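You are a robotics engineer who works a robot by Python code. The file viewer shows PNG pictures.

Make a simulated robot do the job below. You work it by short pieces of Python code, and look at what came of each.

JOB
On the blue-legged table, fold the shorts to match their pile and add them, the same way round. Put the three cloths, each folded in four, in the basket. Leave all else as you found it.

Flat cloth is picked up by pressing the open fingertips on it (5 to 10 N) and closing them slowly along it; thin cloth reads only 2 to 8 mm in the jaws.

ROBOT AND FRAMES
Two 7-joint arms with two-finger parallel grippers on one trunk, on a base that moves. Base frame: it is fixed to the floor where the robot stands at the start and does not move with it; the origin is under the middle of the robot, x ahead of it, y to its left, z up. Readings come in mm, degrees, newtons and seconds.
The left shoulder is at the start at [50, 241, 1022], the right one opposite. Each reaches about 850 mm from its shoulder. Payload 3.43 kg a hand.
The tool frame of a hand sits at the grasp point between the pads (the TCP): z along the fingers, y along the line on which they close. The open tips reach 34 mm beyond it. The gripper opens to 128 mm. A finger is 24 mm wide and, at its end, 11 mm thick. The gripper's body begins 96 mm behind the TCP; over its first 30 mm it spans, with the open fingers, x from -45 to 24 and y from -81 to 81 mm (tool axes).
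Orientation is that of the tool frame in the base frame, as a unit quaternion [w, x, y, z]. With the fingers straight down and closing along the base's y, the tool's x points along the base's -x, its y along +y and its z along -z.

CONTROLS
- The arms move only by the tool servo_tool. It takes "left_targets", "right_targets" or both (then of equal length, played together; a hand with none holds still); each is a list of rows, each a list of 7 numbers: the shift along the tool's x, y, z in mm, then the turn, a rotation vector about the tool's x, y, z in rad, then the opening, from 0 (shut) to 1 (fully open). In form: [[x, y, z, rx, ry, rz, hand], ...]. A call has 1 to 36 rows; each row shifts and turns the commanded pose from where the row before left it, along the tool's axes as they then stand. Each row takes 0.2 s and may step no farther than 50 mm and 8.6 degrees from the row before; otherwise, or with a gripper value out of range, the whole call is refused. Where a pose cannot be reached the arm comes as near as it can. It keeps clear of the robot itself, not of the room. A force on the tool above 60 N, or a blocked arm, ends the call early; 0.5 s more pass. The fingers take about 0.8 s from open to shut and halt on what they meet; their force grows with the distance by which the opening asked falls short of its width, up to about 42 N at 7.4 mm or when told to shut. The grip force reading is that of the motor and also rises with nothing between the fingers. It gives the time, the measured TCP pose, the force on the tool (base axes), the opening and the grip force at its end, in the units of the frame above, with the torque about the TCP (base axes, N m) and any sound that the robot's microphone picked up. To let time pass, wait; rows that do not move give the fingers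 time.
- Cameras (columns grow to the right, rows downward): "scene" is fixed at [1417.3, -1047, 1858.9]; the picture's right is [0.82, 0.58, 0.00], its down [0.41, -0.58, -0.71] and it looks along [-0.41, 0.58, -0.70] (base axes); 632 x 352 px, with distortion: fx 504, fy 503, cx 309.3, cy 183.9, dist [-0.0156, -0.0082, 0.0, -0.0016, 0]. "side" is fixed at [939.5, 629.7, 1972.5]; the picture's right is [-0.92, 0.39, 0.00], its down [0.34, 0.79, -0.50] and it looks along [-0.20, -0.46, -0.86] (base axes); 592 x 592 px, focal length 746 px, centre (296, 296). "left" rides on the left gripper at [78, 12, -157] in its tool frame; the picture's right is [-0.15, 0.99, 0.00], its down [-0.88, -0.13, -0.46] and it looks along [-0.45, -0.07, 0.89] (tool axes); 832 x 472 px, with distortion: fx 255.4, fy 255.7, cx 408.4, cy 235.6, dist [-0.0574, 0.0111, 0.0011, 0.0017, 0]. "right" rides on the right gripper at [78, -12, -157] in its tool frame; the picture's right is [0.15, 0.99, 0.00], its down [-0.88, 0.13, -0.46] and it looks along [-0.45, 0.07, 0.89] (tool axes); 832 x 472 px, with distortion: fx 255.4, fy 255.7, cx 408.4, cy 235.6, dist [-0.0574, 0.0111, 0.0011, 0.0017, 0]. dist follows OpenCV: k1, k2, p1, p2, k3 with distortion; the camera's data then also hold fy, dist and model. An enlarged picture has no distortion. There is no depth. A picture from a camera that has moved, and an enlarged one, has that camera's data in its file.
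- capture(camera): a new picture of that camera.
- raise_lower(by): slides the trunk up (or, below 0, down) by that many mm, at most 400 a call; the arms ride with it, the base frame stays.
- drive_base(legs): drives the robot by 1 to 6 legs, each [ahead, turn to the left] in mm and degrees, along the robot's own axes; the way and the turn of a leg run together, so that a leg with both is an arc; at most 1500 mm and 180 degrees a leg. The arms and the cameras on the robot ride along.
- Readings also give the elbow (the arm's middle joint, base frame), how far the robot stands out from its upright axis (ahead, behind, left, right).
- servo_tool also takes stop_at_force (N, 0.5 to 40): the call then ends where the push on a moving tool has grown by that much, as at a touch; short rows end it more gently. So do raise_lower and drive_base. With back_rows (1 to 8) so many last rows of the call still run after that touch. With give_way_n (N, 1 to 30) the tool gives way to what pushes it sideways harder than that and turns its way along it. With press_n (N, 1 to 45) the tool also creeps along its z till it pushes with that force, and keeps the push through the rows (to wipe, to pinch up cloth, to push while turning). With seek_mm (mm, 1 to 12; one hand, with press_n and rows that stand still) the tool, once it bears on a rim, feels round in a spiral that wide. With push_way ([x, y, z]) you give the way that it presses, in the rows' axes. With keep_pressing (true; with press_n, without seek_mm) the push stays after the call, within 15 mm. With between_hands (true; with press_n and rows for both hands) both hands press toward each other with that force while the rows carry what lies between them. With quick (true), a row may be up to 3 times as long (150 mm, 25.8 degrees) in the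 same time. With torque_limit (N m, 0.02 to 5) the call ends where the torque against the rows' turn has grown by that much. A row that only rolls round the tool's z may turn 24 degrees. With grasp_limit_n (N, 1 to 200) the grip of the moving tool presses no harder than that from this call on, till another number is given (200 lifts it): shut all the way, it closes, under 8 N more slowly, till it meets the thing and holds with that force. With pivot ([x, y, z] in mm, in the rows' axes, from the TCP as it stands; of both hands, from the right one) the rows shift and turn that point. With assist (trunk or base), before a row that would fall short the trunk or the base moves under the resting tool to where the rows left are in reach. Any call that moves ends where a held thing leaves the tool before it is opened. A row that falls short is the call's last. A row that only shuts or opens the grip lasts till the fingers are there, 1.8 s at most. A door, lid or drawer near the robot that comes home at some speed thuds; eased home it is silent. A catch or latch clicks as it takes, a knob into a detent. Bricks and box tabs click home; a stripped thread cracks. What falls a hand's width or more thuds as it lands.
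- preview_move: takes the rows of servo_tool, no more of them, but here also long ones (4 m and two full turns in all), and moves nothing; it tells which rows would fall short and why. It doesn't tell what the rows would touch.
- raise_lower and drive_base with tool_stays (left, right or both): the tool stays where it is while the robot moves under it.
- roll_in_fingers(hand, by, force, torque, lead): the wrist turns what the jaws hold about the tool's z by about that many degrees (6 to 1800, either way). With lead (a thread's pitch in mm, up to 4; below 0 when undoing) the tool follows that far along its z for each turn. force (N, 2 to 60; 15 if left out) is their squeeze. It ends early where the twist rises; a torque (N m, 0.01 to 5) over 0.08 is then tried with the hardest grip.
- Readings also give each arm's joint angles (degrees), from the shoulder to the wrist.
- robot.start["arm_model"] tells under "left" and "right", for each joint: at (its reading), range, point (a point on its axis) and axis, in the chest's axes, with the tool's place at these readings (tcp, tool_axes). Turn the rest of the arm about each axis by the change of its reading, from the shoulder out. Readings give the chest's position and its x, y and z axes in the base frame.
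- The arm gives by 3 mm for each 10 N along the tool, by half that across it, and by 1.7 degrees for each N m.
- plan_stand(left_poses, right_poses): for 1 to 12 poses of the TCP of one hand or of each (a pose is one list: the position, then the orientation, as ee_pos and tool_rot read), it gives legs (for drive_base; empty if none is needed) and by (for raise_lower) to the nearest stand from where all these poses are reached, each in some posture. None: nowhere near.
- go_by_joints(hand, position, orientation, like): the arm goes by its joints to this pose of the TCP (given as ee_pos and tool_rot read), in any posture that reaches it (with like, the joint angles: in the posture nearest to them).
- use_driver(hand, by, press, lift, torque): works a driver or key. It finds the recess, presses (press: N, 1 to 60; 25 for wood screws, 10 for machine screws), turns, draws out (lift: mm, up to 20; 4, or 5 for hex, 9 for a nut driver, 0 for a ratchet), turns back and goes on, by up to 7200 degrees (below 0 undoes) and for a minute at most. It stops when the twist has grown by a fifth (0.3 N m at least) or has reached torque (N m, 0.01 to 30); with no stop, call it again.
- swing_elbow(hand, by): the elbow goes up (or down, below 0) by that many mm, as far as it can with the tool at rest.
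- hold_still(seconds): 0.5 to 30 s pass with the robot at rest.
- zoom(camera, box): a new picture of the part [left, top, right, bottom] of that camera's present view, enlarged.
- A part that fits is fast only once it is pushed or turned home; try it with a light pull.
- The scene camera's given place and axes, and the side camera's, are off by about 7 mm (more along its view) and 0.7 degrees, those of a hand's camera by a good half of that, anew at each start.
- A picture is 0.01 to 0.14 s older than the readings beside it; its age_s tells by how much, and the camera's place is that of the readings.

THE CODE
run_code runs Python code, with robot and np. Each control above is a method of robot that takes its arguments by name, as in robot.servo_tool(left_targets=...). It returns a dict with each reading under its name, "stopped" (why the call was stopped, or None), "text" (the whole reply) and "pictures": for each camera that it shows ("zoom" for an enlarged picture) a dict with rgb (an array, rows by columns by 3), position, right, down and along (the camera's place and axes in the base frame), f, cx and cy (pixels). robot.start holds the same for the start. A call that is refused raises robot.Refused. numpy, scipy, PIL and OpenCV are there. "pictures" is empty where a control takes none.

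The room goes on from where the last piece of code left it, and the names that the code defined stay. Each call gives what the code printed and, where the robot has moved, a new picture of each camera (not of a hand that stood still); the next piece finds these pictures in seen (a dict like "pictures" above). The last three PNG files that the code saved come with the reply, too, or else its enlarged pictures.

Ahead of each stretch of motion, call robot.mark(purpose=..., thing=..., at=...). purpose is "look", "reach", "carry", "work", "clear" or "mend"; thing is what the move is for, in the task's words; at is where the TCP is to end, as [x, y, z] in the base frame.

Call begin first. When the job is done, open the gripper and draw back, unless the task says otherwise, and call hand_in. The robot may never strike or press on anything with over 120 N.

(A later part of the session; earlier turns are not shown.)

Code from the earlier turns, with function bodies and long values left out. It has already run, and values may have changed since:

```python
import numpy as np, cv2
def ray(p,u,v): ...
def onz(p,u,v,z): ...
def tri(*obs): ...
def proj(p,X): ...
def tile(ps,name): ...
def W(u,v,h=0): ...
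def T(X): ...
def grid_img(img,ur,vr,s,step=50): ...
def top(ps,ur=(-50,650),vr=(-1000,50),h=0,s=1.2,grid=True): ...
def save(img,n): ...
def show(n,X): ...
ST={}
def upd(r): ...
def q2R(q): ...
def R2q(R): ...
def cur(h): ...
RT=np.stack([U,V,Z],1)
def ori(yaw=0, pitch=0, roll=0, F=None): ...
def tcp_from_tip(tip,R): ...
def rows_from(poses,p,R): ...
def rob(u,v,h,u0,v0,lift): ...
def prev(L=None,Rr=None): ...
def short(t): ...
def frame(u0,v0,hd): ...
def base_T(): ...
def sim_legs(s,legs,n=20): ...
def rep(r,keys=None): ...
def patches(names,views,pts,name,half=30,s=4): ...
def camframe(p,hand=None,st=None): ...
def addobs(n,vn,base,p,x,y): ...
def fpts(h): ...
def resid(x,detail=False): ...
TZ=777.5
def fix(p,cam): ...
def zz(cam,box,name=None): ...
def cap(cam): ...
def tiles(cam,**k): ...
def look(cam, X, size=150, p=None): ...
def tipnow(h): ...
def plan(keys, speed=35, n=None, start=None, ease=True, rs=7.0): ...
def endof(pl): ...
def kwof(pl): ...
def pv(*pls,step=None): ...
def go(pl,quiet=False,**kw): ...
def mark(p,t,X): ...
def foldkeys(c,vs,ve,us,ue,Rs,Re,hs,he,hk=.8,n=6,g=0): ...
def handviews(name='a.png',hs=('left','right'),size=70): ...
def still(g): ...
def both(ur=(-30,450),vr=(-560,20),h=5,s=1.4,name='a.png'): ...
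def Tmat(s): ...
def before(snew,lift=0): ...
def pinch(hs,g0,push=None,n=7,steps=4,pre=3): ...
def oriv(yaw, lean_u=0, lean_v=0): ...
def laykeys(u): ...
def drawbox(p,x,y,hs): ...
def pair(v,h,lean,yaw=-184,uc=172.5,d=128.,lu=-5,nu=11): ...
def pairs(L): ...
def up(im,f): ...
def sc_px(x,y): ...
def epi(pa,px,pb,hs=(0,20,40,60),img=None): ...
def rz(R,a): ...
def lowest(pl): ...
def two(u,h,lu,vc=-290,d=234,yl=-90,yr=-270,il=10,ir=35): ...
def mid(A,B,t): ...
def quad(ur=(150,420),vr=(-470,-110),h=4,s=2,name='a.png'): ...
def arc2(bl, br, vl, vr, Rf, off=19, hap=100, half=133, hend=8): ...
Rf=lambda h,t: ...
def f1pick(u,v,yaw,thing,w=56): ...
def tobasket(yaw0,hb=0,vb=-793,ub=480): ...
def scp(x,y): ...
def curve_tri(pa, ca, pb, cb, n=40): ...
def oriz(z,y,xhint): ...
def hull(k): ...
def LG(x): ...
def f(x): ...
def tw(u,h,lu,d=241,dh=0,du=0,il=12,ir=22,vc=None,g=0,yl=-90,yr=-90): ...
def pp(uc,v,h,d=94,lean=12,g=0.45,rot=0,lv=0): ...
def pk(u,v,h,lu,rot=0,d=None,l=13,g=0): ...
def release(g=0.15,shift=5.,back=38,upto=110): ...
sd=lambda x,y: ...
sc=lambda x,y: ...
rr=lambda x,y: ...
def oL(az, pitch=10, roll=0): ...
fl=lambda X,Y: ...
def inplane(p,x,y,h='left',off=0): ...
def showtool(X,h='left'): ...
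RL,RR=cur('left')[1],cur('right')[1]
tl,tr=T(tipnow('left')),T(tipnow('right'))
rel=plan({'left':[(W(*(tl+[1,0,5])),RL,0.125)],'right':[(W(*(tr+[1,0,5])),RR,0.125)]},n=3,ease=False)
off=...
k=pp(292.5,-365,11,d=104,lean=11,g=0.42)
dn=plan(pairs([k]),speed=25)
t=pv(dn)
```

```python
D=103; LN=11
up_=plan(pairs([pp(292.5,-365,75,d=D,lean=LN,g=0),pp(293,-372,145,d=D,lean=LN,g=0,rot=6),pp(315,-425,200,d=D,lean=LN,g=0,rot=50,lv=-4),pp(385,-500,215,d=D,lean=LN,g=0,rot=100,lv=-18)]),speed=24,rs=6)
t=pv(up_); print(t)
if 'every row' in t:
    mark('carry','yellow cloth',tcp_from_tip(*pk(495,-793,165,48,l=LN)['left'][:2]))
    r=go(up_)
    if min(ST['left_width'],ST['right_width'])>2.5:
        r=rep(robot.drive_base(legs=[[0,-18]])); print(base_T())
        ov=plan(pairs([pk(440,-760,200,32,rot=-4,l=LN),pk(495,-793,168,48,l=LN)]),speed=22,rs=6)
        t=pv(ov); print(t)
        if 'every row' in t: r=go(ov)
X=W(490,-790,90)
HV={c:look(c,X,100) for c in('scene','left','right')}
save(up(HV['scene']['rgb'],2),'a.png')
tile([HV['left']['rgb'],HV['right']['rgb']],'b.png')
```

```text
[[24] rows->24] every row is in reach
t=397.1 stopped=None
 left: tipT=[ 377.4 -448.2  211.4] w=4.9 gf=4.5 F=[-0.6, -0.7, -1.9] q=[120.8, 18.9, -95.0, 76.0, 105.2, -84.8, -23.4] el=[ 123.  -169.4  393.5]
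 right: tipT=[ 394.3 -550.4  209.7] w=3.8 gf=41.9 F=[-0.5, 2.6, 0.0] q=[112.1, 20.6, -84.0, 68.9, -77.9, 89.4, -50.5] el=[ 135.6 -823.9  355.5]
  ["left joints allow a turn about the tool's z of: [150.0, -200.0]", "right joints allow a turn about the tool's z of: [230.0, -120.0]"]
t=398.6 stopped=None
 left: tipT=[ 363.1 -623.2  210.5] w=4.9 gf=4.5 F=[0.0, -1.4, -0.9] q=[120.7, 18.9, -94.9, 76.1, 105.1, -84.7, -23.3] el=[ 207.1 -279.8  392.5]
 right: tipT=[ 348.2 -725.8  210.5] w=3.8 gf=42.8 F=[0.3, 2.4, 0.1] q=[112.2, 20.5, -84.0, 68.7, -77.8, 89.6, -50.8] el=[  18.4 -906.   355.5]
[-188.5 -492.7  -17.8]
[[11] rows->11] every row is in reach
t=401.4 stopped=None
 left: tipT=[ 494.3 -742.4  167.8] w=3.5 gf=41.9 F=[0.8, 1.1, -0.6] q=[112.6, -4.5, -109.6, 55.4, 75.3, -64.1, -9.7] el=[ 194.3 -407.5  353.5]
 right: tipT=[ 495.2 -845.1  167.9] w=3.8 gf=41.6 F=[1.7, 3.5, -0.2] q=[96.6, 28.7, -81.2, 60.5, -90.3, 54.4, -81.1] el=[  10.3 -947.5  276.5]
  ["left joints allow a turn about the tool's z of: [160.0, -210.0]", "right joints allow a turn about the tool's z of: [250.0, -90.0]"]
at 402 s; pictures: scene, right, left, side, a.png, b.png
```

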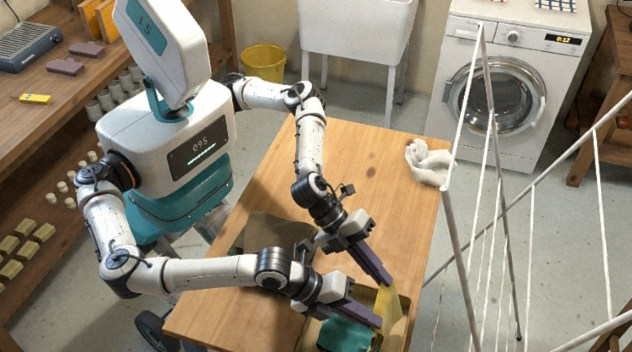

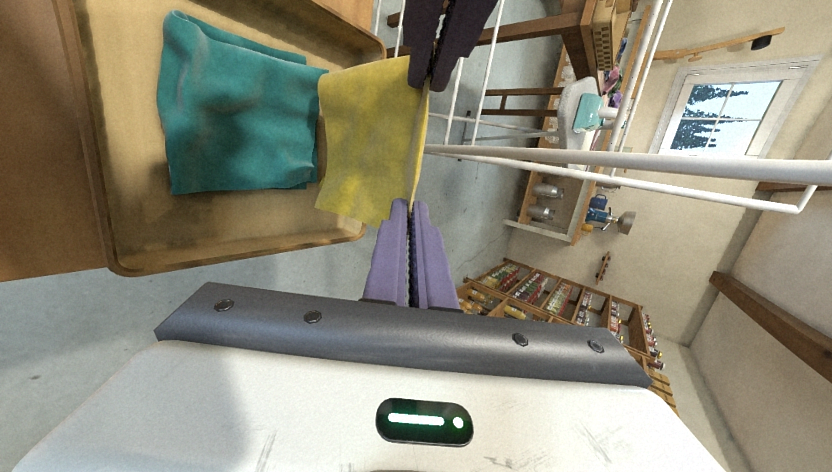

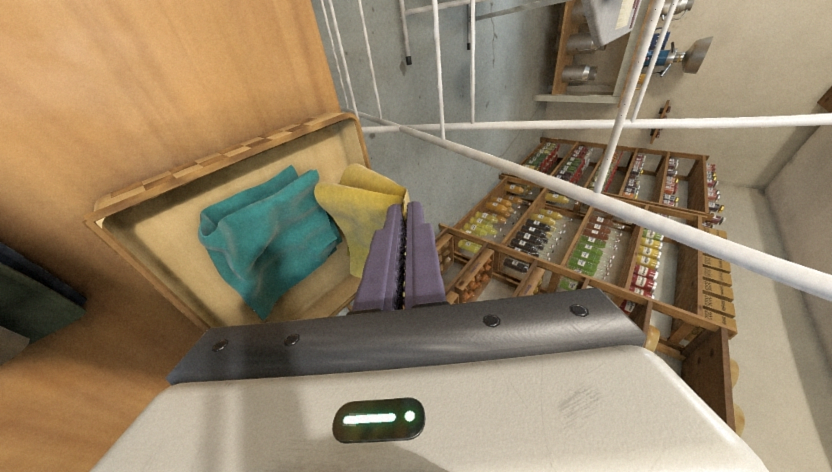

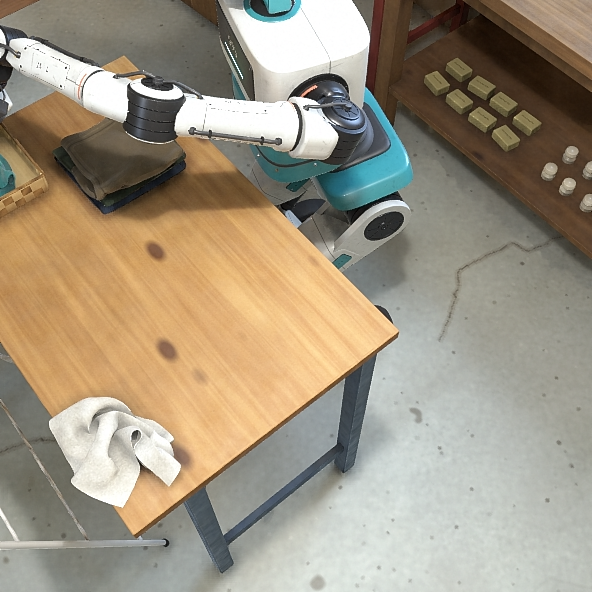

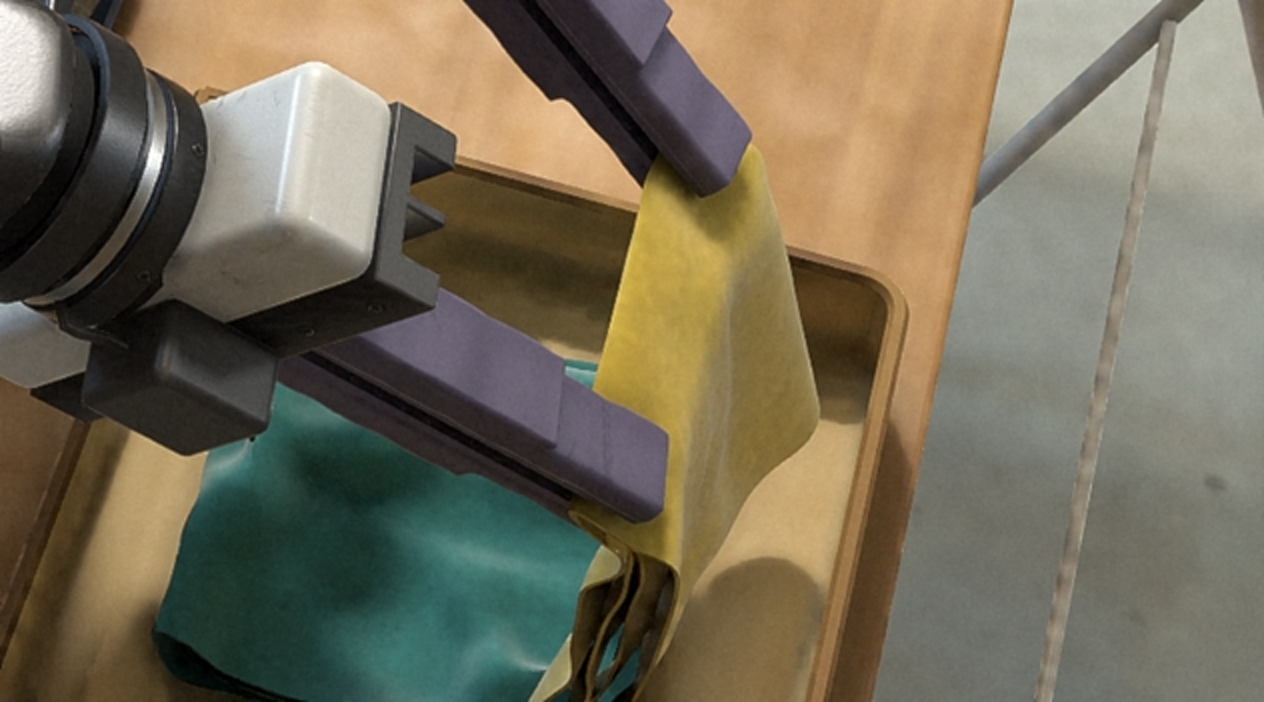

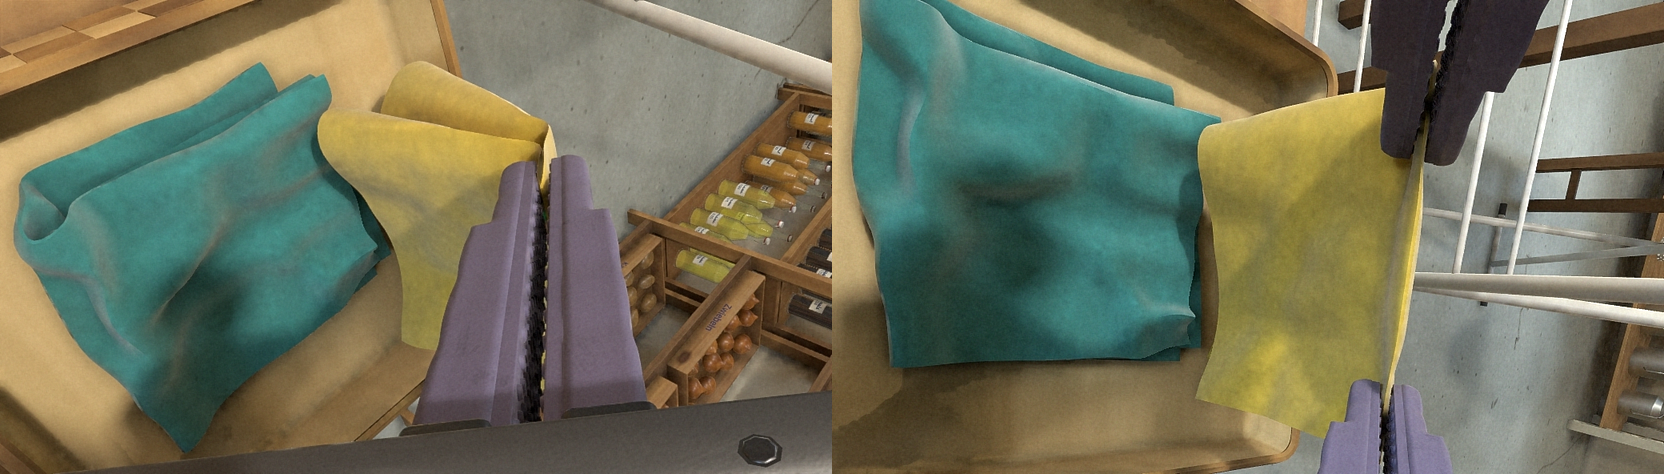

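```python
for nme,obs in dict(nearL=((HV['left'],322,118),(HV['right'],1201-832,129)),farL=((HV['left'],415,62),(HV['scene'],409,208)),nearR=((HV['left'],402,341),(HV['right'],1197-832,397)),tealTop=((HV['left'],325,75),(HV['right'],1219-832,118))).items():
    X,e=tri(*obs); print(nme,T(X),e)
```

```text
nearL [ 485.2 -738.5   44.2] [1.3, 1.3]
farL [ 538.3 -734.1   48.1] [0.4, 0.4]
nearR [ 477.1 -863.3   57.4] [3.0, 3.0]
tealTop [ 500.4 -727.2   32.5] [0.4, 0.4]
at 402 s; pictures: none, as the robot has not moved
```

```python
vv=-788
dn=plan(pairs([pk(508,vv,160,52,l=LN),pk(500,vv,144,52,l=LN),pk(472,vv,122,49,l=LN),pk(440,vv,94,45,l=LN),pk(411,vv,64,42,l=LN),pk(390,vv,43,42,l=LN)]),speed=14,rs=5)
t=pv(dn); print(t,lowest(dn))
if 'every row' in t:
    mark('carry','yellow cloth',dn['left'][-1][0])
    r=go(dn)
X=W(440,-790,30)
HV={c:look(c,X,100) for c in('scene','left','right')}
save(up(HV['scene']['rgb'],2),'a.png')
tile([HV['left']['rgb'],HV['right']['rgb']],'b.png')
```

```text
[[16] rows->16] every row is in reach {'left': 80, 'right': 77}
t=406.0 stopped=None
 left: tipT=[ 390.3 -736.7   42.9] w=3.5 gf=41.9 F=[0.8, 1.9, -0.4] q=[109.4, -2.9, -114.8, 80.0, 68.4, -65.9, 16.6] el=[ 204.8 -400.1  335.5]
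 right: tipT=[ 389.9 -839.6   43.3] w=3.8 gf=41.8 F=[1.8, 2.0, 0.7] q=[88.7, 46.9, -88.6, 91.7, -100.3, 47.9, -63.8] el=[  -65.1 -1008.5   237.5]
  ["left joints allow a turn about the tool's z of: [190.0, -200.0]", "right joints allow a turn about the tool's z of: [240.0, -110.0]"]
at 406 s; pictures: scene, right, left, side, a.png, b.png
```

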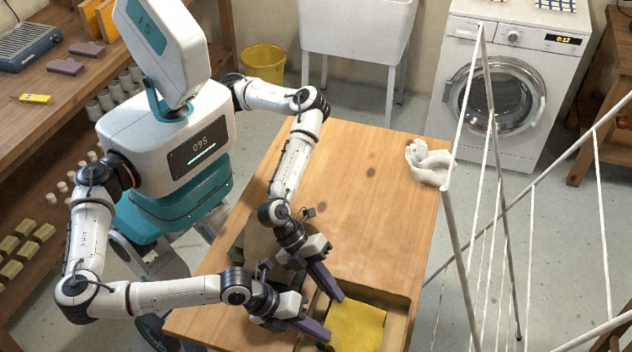

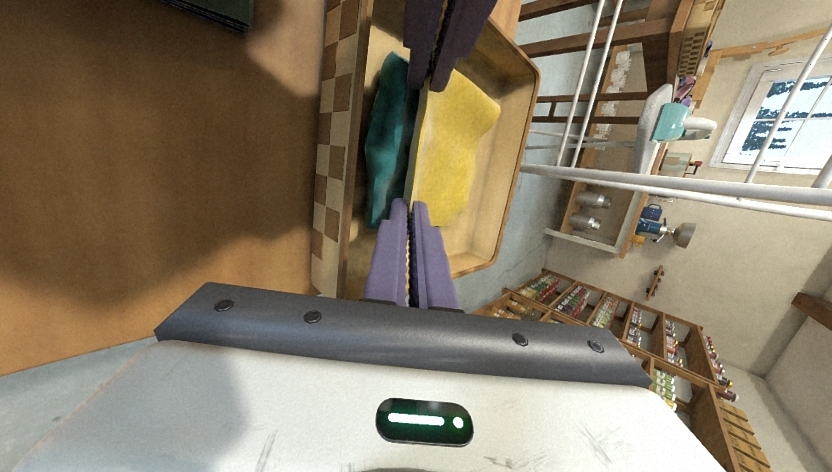

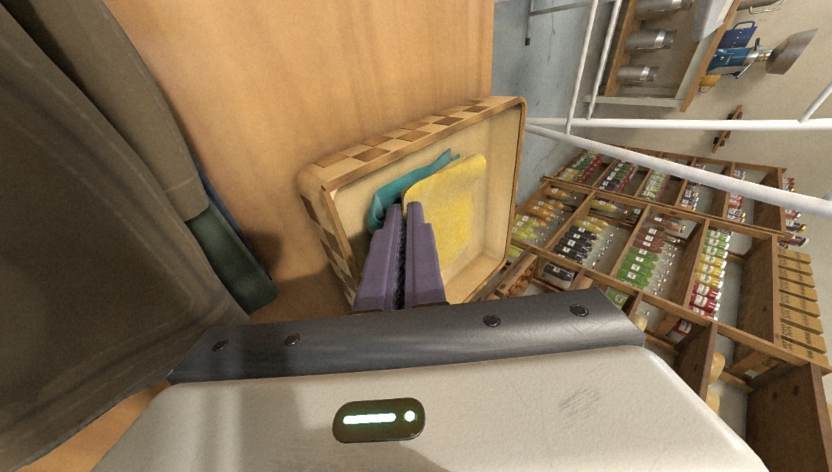

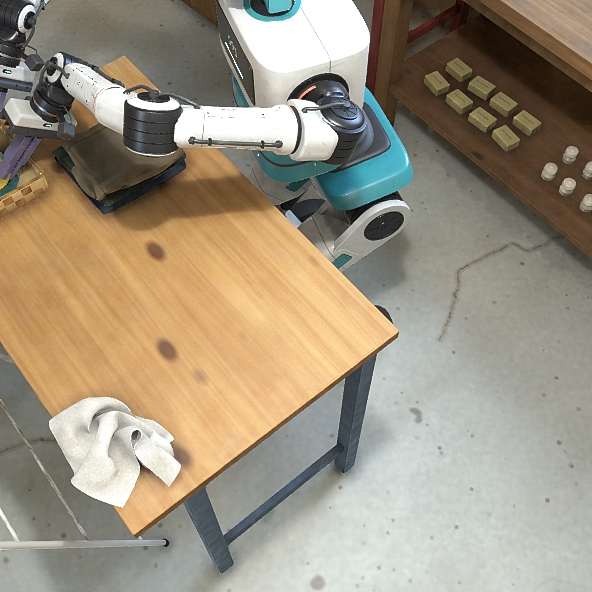

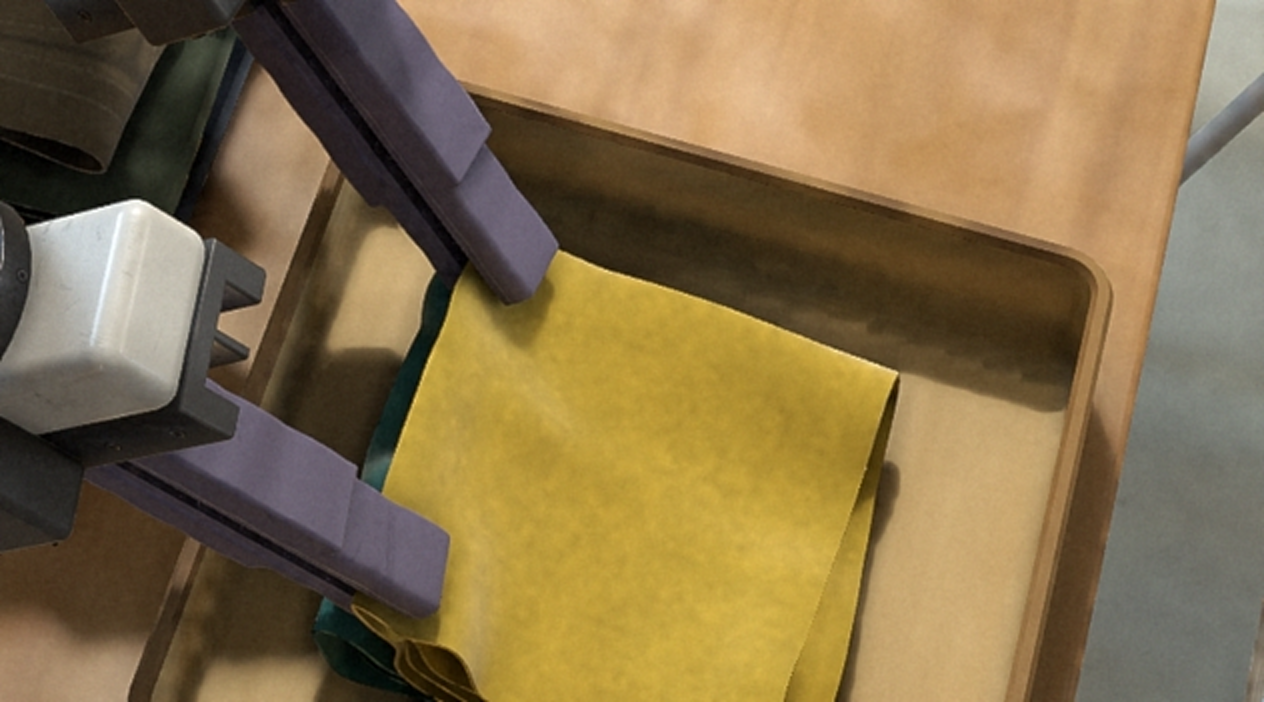

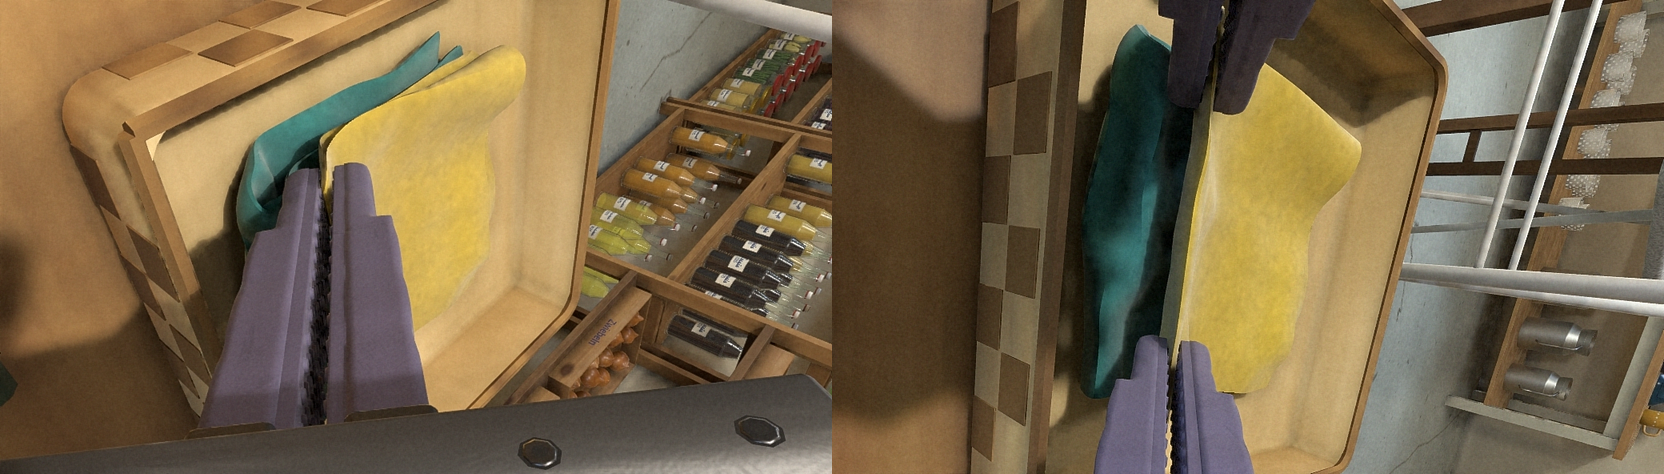

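```python
rl=release(shift=1.5,back=40,upto=120); t=pv(rl); print(t,lowest(rl))
if 'every row' in t:
    mark('clear','yellow cloth',rl['left'][-1][0])
    r=go(rl)
X=W(440,-790,25)
HV={c:look(c,X,100) for c in('scene','left','right')}
save(up(HV['scene']['rgb'],2),'a.png')
tile([HV['left']['rgb'],HV['right']['rgb']],'b.png')
```

```text
[[11] rows->11] every row is in reach {'left': 80, 'right': 77}
t=408.8 stopped=None
 left: tipT=[ 338.6 -721.5  120.6] w=19.6 gf=0.0 F=[-0.6, 0.8, -0.8] q=[119.3, 0.2, -107.9, 90.1, 75.5, -74.0, 17.9] el=[ 190.2 -379.1  387.5]
 right: tipT=[ 338.  -854.9  120.4] w=19.6 gf=0.0 F=[3.0, 1.2, 0.9] q=[95.7, 55.5, -83.8, 100.9, -93.9, 57.9, -64.3] el=[ -109.1 -1026.8   262.5]
  ["left joints allow a turn about the tool's z of: [190.0, -200.0]", "right joints allow a turn about the tool's z of: [230.0, -100.0]"]
at 409 s; pictures: scene, right, left, side, a.png, b.png
```

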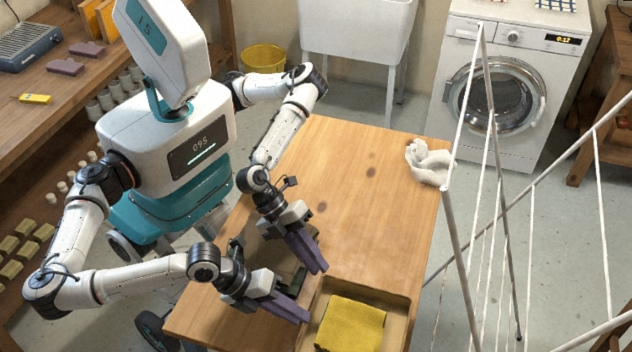

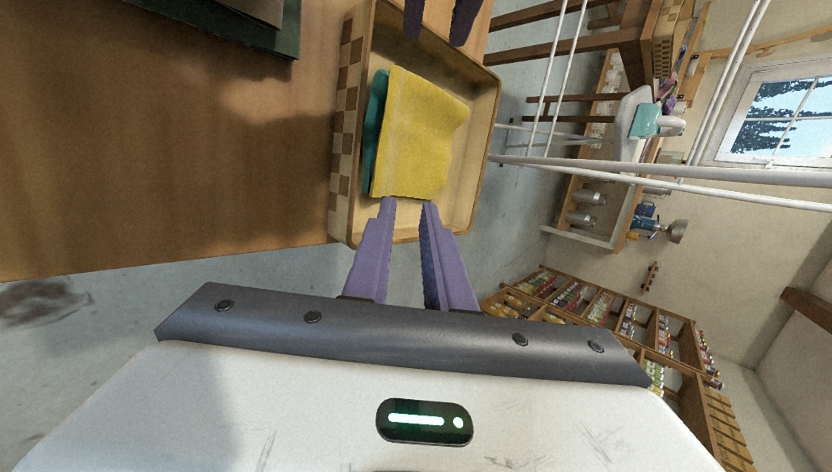

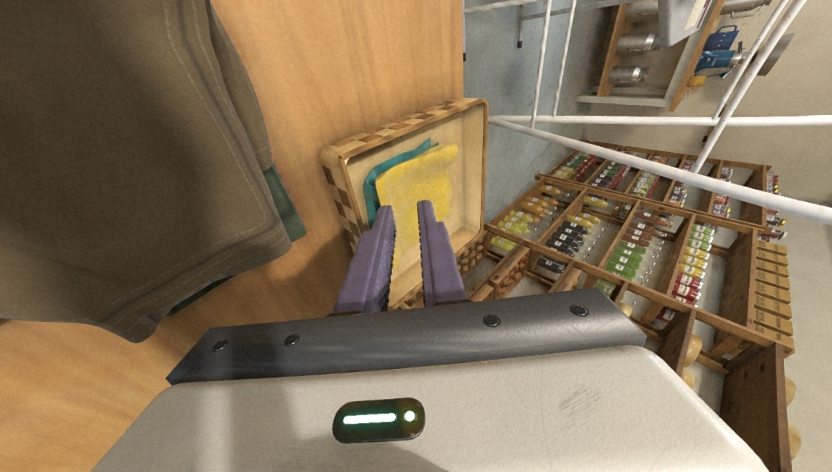

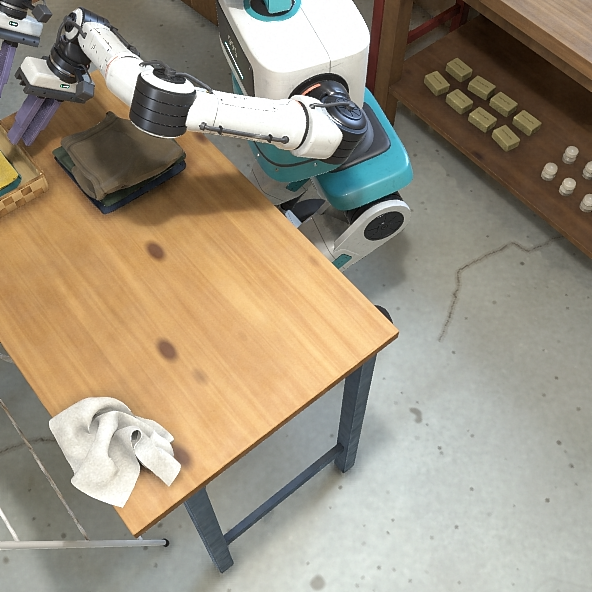

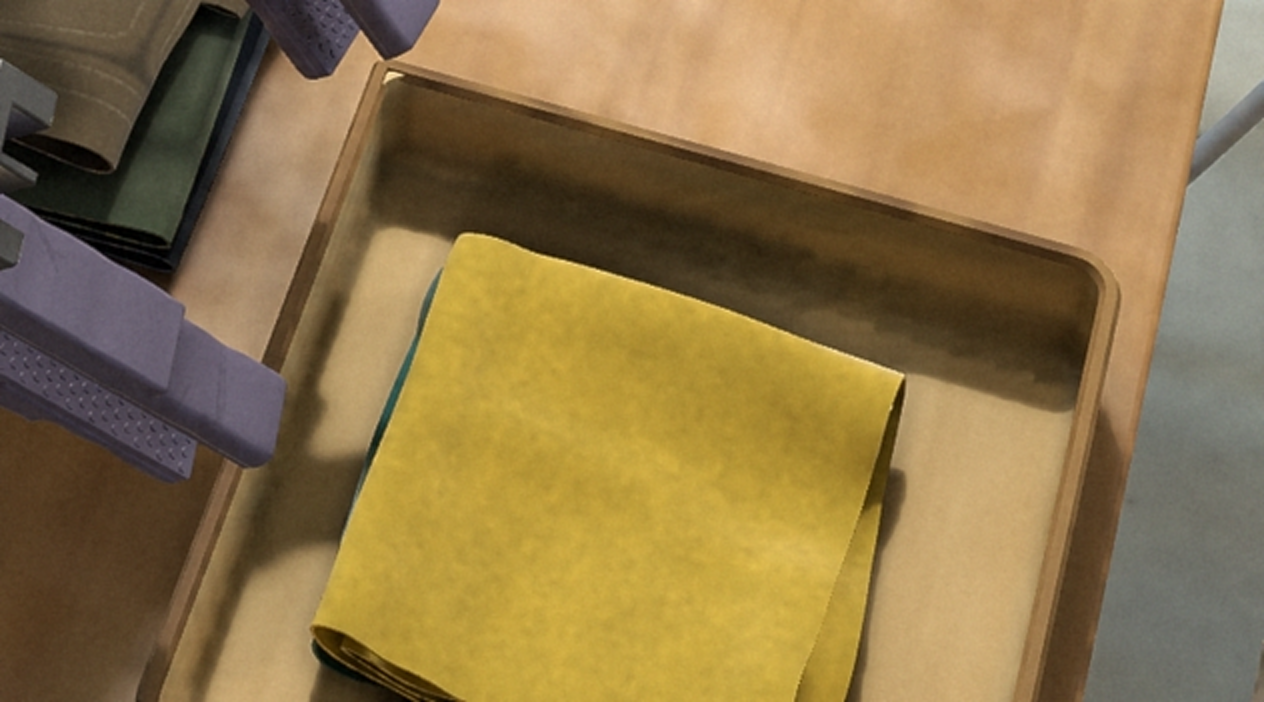

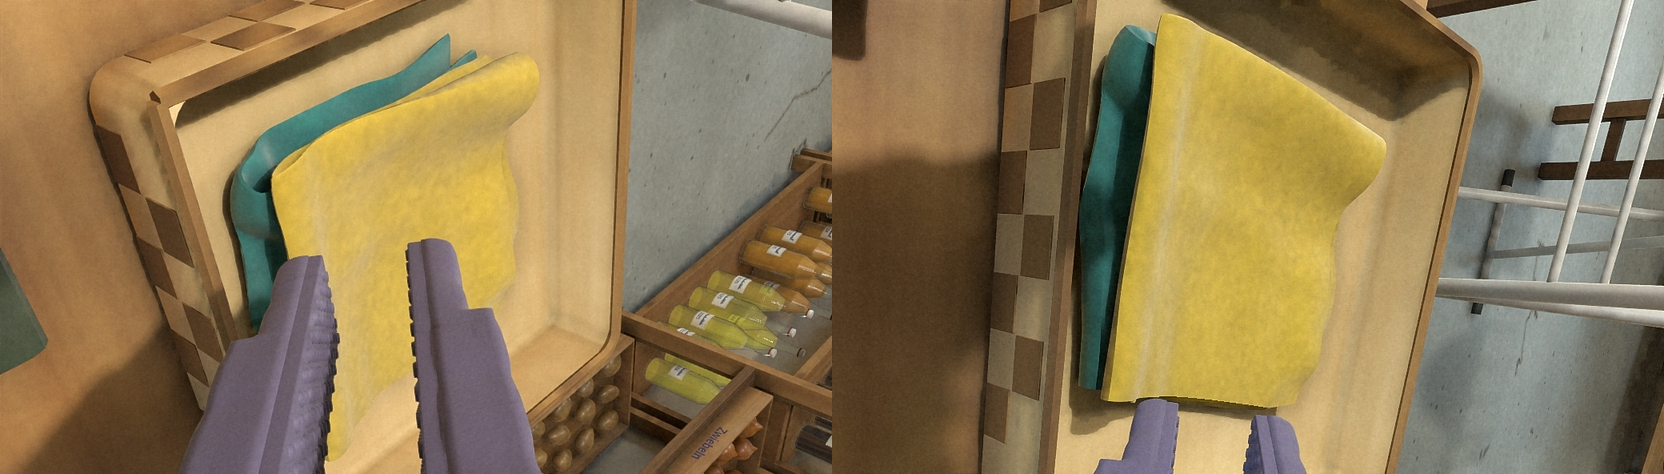

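```python
for nme,obs in dict(farL=((HV['left'],527,57),(HV['right'],1385-832,143),(HV['scene'],452,188)),nearL=((HV['left'],272,175),(HV['right'],1163-832,14),(HV['scene'],230,118)),nearR=((HV['left'],333,458),(HV['right'],1101-832,397),(HV['scene'],156,313)),farR=((HV['left'],513,292),(HV['right'],1296-832,402))).items():
    X,e=tri(*obs); print(nme,T(X),e)
both(ur=(400,620),vr=(-270,10),h=3,s=2.6,name='a.png')
Wz={c:look(c,W(510,-70,10),60) for c in('side','scene')}
tile([up(Wz['side']['rgb'],1.3),up(Wz['scene']['rgb'],1.5)],'b.png')
```

```text
farL [ 504.3 -730.7   38.5] [2.2, 2.8, 1.0]
nearL [ 368.6 -724.7   37.9] [1.2, 1.1, 1.2]
nearR [ 364.1 -856.5   35.2] [2.6, 1.8, 1.0]
farR [ 511.7 -861.2   12.6] [2.4, 2.4]
at 409 s; pictures: a.png, b.png
```

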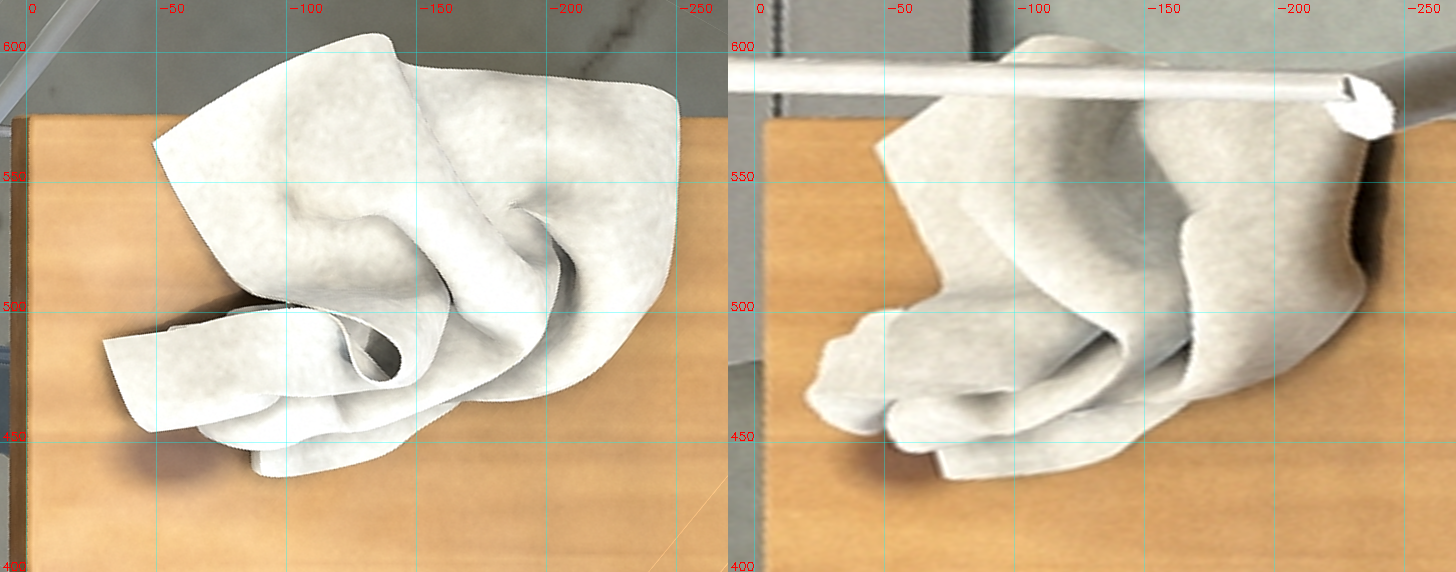

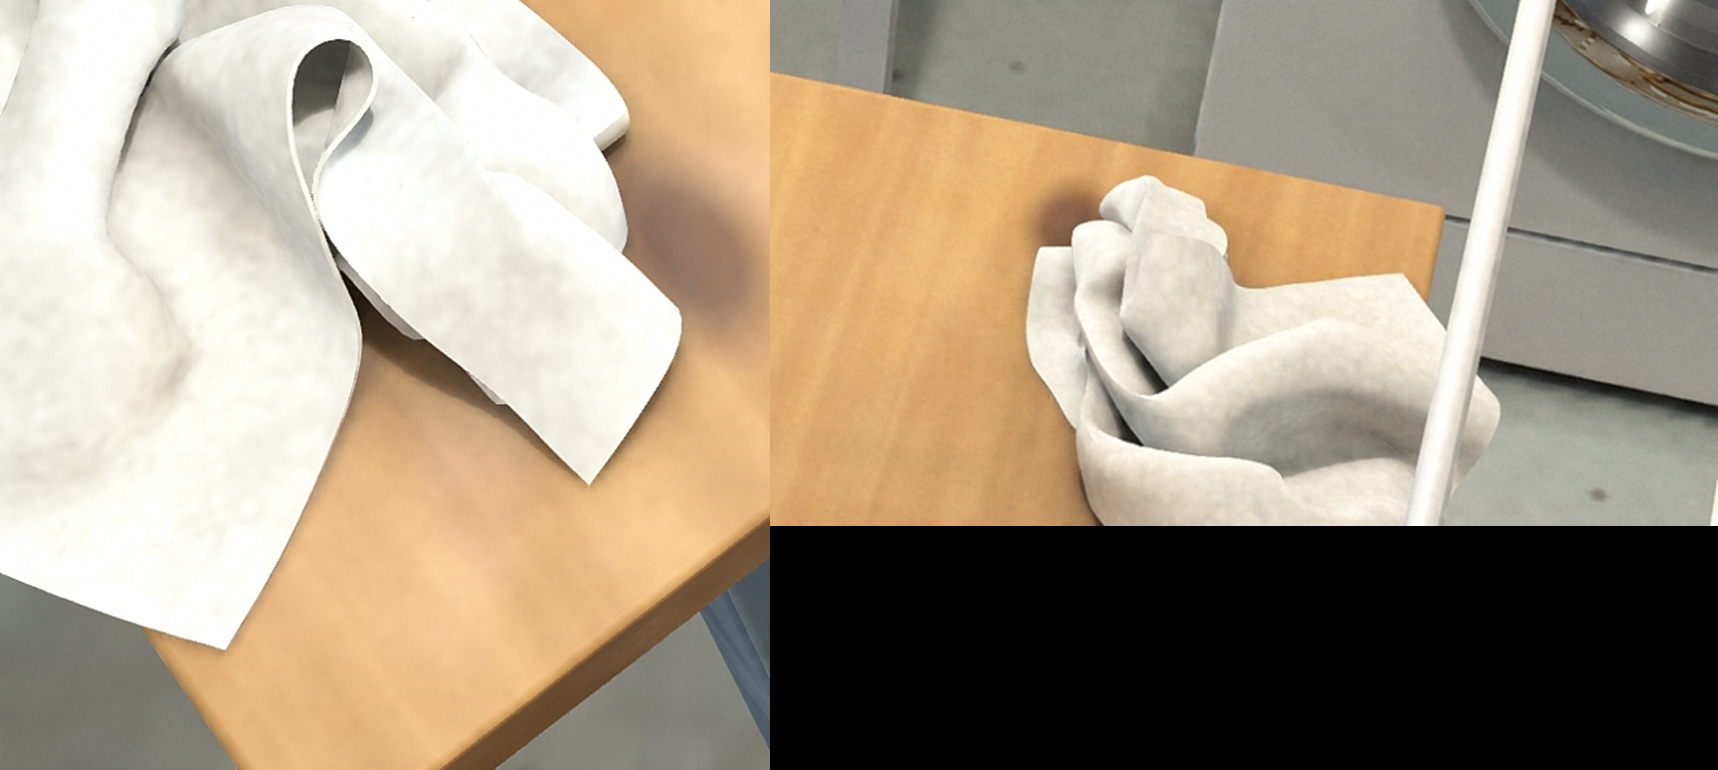

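```python
ps=cap('scene'); pl_=cap('left'); pr2=cap('right'); pd=cap('side')
print('thick bar, left'); curve_tri(ps,[(446,190),(455,240),(465,290),(474,340)],pl_,[(490,118),(600,147),(700,177),(831,217)],n=20)
print('thick bar, right'); curve_tri(ps,[(446,190),(455,240),(465,290),(474,340)],pr2,[(490,160),(600,161),(700,164),(831,168)],n=20)
for h in (300,400,500,600): print(h,T(onz(ps,445,188,TZ+h)),T(onz(ps,481,22,TZ+h)))
tile([up(ps['rgb'],1.3),pr2['rgb']],'a.png')
```

```text
thick bar, left
(446, 190) [ 556.9 -716.7  388. ] [49.3, 49.3]
(455, 240) [ 594.9 -762.4  370.3] [8.6, 8.6]
(465, 290) [ 642.4 -767.4  252.4] [0.1, 0.1]
(474, 340) [ 699.1 -766.4   83.9] [0.4, 0.4]
thick bar, right
(446, 190) [ 574.9 -727.7  390.4] [56.7, 56.7]
(455, 240) [ 599.5 -756.3  360.7] [10.6, 10.6]
(465, 290) [ 642.8 -765.8  249.4] [0.4, 0.4]
(474, 340) [ 696.9 -773.6   94.5] [0.3, 0.3]
300 [ 565.9 -546.9  300. ] [581.2 276.4 300. ]
400 [ 560.2 -653.1  400. ] [573.5  65.9 400. ]
500 [ 554.4 -759.2  500. ] [ 565.8 -144.5  500. ]
600 [ 548.7 -865.4  600. ] [ 558.1 -355.   600. ]
at 409 s; pictures: a.png
```

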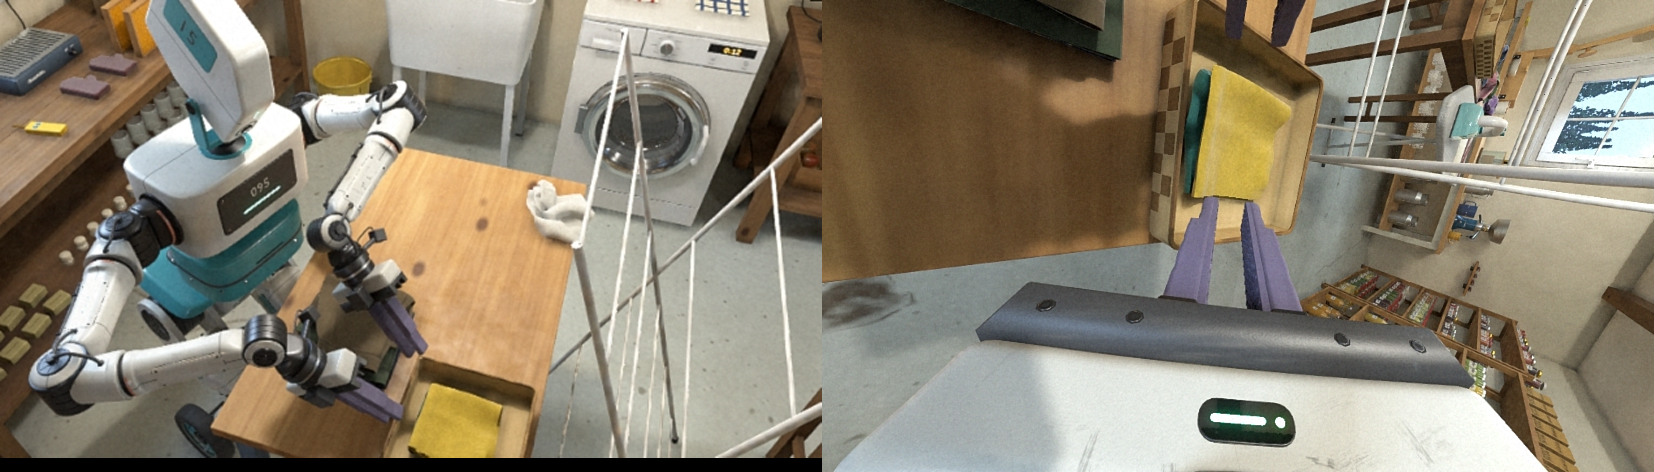

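```python
Lz={c:look(c,W(485,-120,35),35) for c in('side','scene')}
im=Lz['scene']['rgb'].copy()
tile([up(Lz['side']['rgb'],1.4),up(Lz['scene']['rgb'][:, 120:520],2.3)],'a.png')
```

```text
at 409 s; pictures: a.png
```

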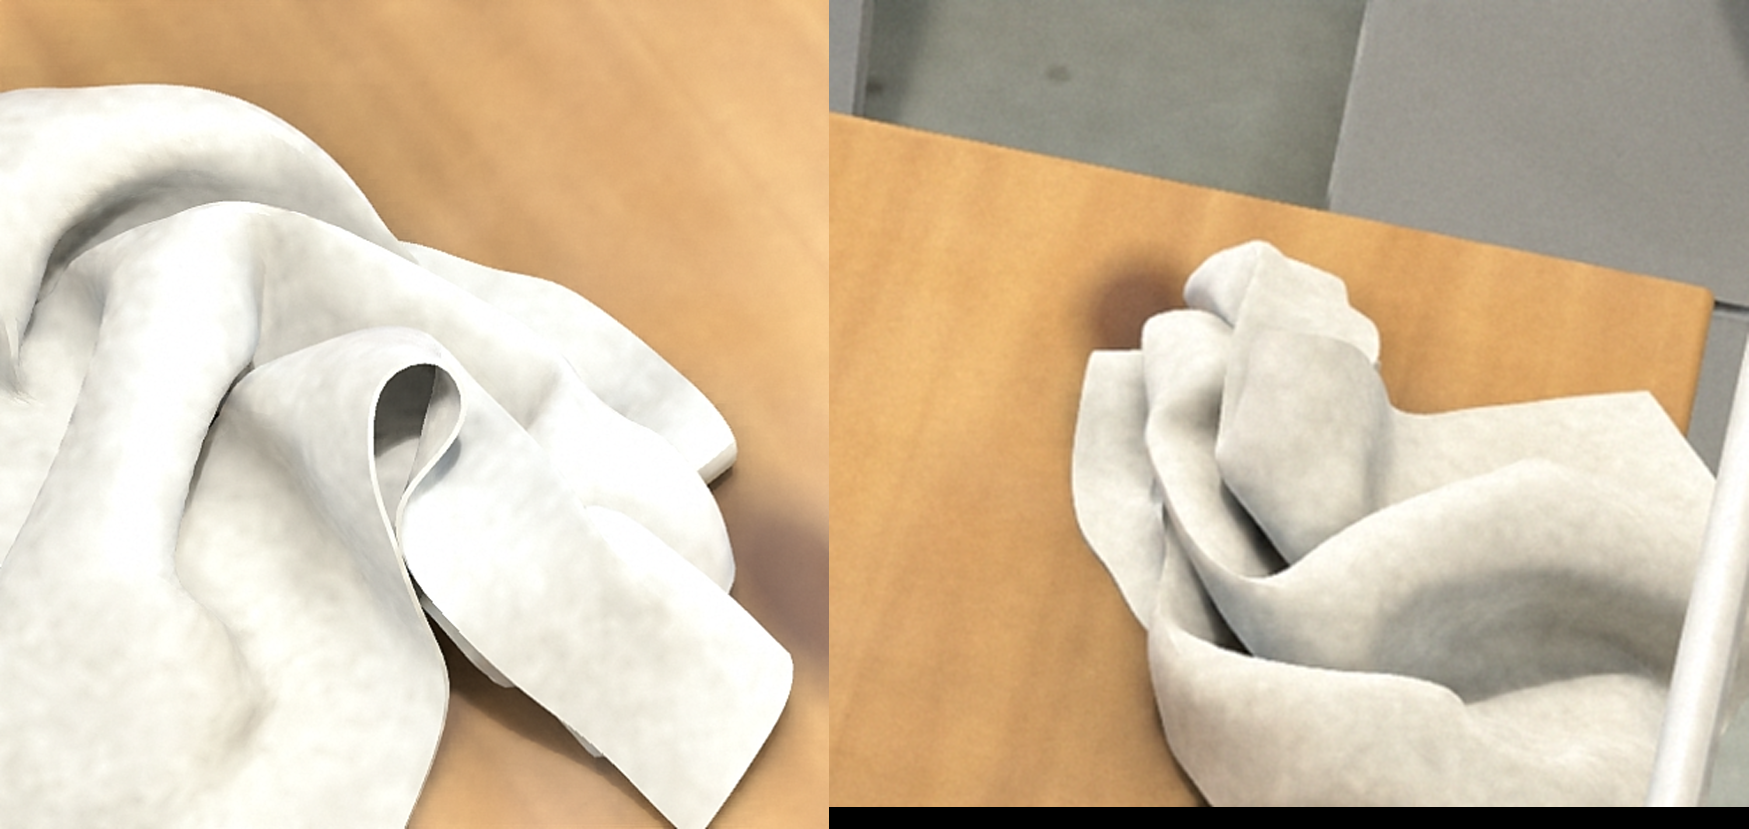

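```python
sd=lambda x,y:(x/1.4,y/1.4); sc=lambda x,y:(120+(x-829)/2.3,y/2.3)
rim=[sc(1240,335),sc(1262,329),sc(1300,333),sc(1335,340),sc(1365,355),sc(1382,385),sc(1395,410),sc(1420,415),sc(1520,403),sc(1648,392)]
curve_tri(Lz['side'],[sd(462,400),sd(450,372),sd(420,363),sd(385,378),sd(372,420),sd(378,490),sd(400,550),sd(430,620),sd(448,680),sd(438,750)],Lz['scene'],rim)
print('ridge'); curve_tri(Lz['scene'],[sc(1220,460),sc(1255,520),sc(1285,565)],Lz['side'],[sd(440,345),sd(400,328),sd(340,335),sd(290,352),sd(250,372)])
ZZ=[c for c in (globals().get('ZC') or {})]; print(ZZ)
```

```text
(330.0, 285.7142857142857) [ 477.  -111.3   50.4] [0.0, 0.0]
(321.42857142857144, 265.7142857142857) [ 476.  -115.9   54. ] [0.0, 0.0]
(300.0, 259.2857142857143) [ 479.6 -119.5   57.4] [0.0, 0.0]
(275.0, 270.0) [ 486.4 -120.6   59. ] [0.0, 0.0]
(265.7142857142857, 300.0) [ 492.7 -116.6   55.6] [0.0, 0.0]
(270.0, 350.0) [ 499.  -108.1   46.5] [0.0, 0.0]
(285.7142857142857, 392.8571428571429) [501.8 -99.9  35.9] [0.0, 0.0]
(307.14285714285717, 442.8571428571429) [504.5 -89.7  23.4] [0.0, 0.0]
(320.0, 485.7142857142857) [507.9 -82.1  11.6] [0.0, 0.0]
(312.8571428571429, 535.7142857142858) [516.7 -74.3   5.2] [0.0, 0.0]
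ridge
(290.0, 200.00000000000003) [ 473.2 -133.3   28. ] [0.0, 0.0]
(305.21739130434787, 226.08695652173915) [ 484.1 -146.9   24.1] [0.0, 0.0]
(318.2608695652174, 245.6521739130435) [ 493.  -153.3   18.4] [0.0, 0.0]
['white', 'yellow', 'teal']
at 409 s; pictures: none, as the robot has not moved
```

```python
Rw=oriz((0.42,-0.62,-0.66),(0.69,-0.32,0.64),(0,1,0)); print(RT.T@Rw)
zT=RT.T@Rw[:,2]; yT=RT.T@Rw[:,1]
rimW=np.array([490,-114,52.]); preW=rimW-45*zT
RL=cur('left')[1]
mv=plan({'left':[(W(370,-520,150),mid(RL,Rw,.25),0.13),(W(420,-220,150),mid(RL,Rw,.75),0.11),(W(*(rimW-85*zT)),Rw,0.095),(W(*preW),Rw,0.095)]},speed=40)
inn=plan({'left':[(W(*(rimW+15*zT)),Rw,0.095)]},start=endof(mv))
t=pv(mv,inn); print(t,lowest(mv))
if 'every row' in t:
    mark('reach','white cloth',inn['left'][-1][0])
    r=go(mv)
    Lz={c:look(c,W(*rimW),35) for c in('side','left')}
    tile([Lz['side']['rgb'],Lz['left']['rgb']],'a.png')
```

```text
[[ 0.6  0.7  0.4]
 [ 0.7 -0.3 -0.6]
 [-0.3  0.7 -0.7]]
[[21, 4] rows->25] every row is in reach {'left': 105}
t=413.5 stopped=None
 left: tipT=[469.1 -85.6  82.9] w=13.6 gf=0.1 F=[-0.3, 0.9, -2.5] q=[126.1, 86.6, -125.2, 58.1, 136.9, -74.1, -139.3] el=[ 65.2   5.2 252.5]
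 right: tipT=[ 338.4 -854.6  120.3] w=19.6 gf=0.1 F=[0.7, 1.0, -0.7] q=[95.8, 55.5, -83.8, 100.8, -93.8, 57.9, -64.3] el=[ -109.1 -1026.8   262.5]
  ["left joints allow a turn about the tool's z of: [30.0, -310.0]"]
at 413 s; pictures: scene, left, side, a.png
```

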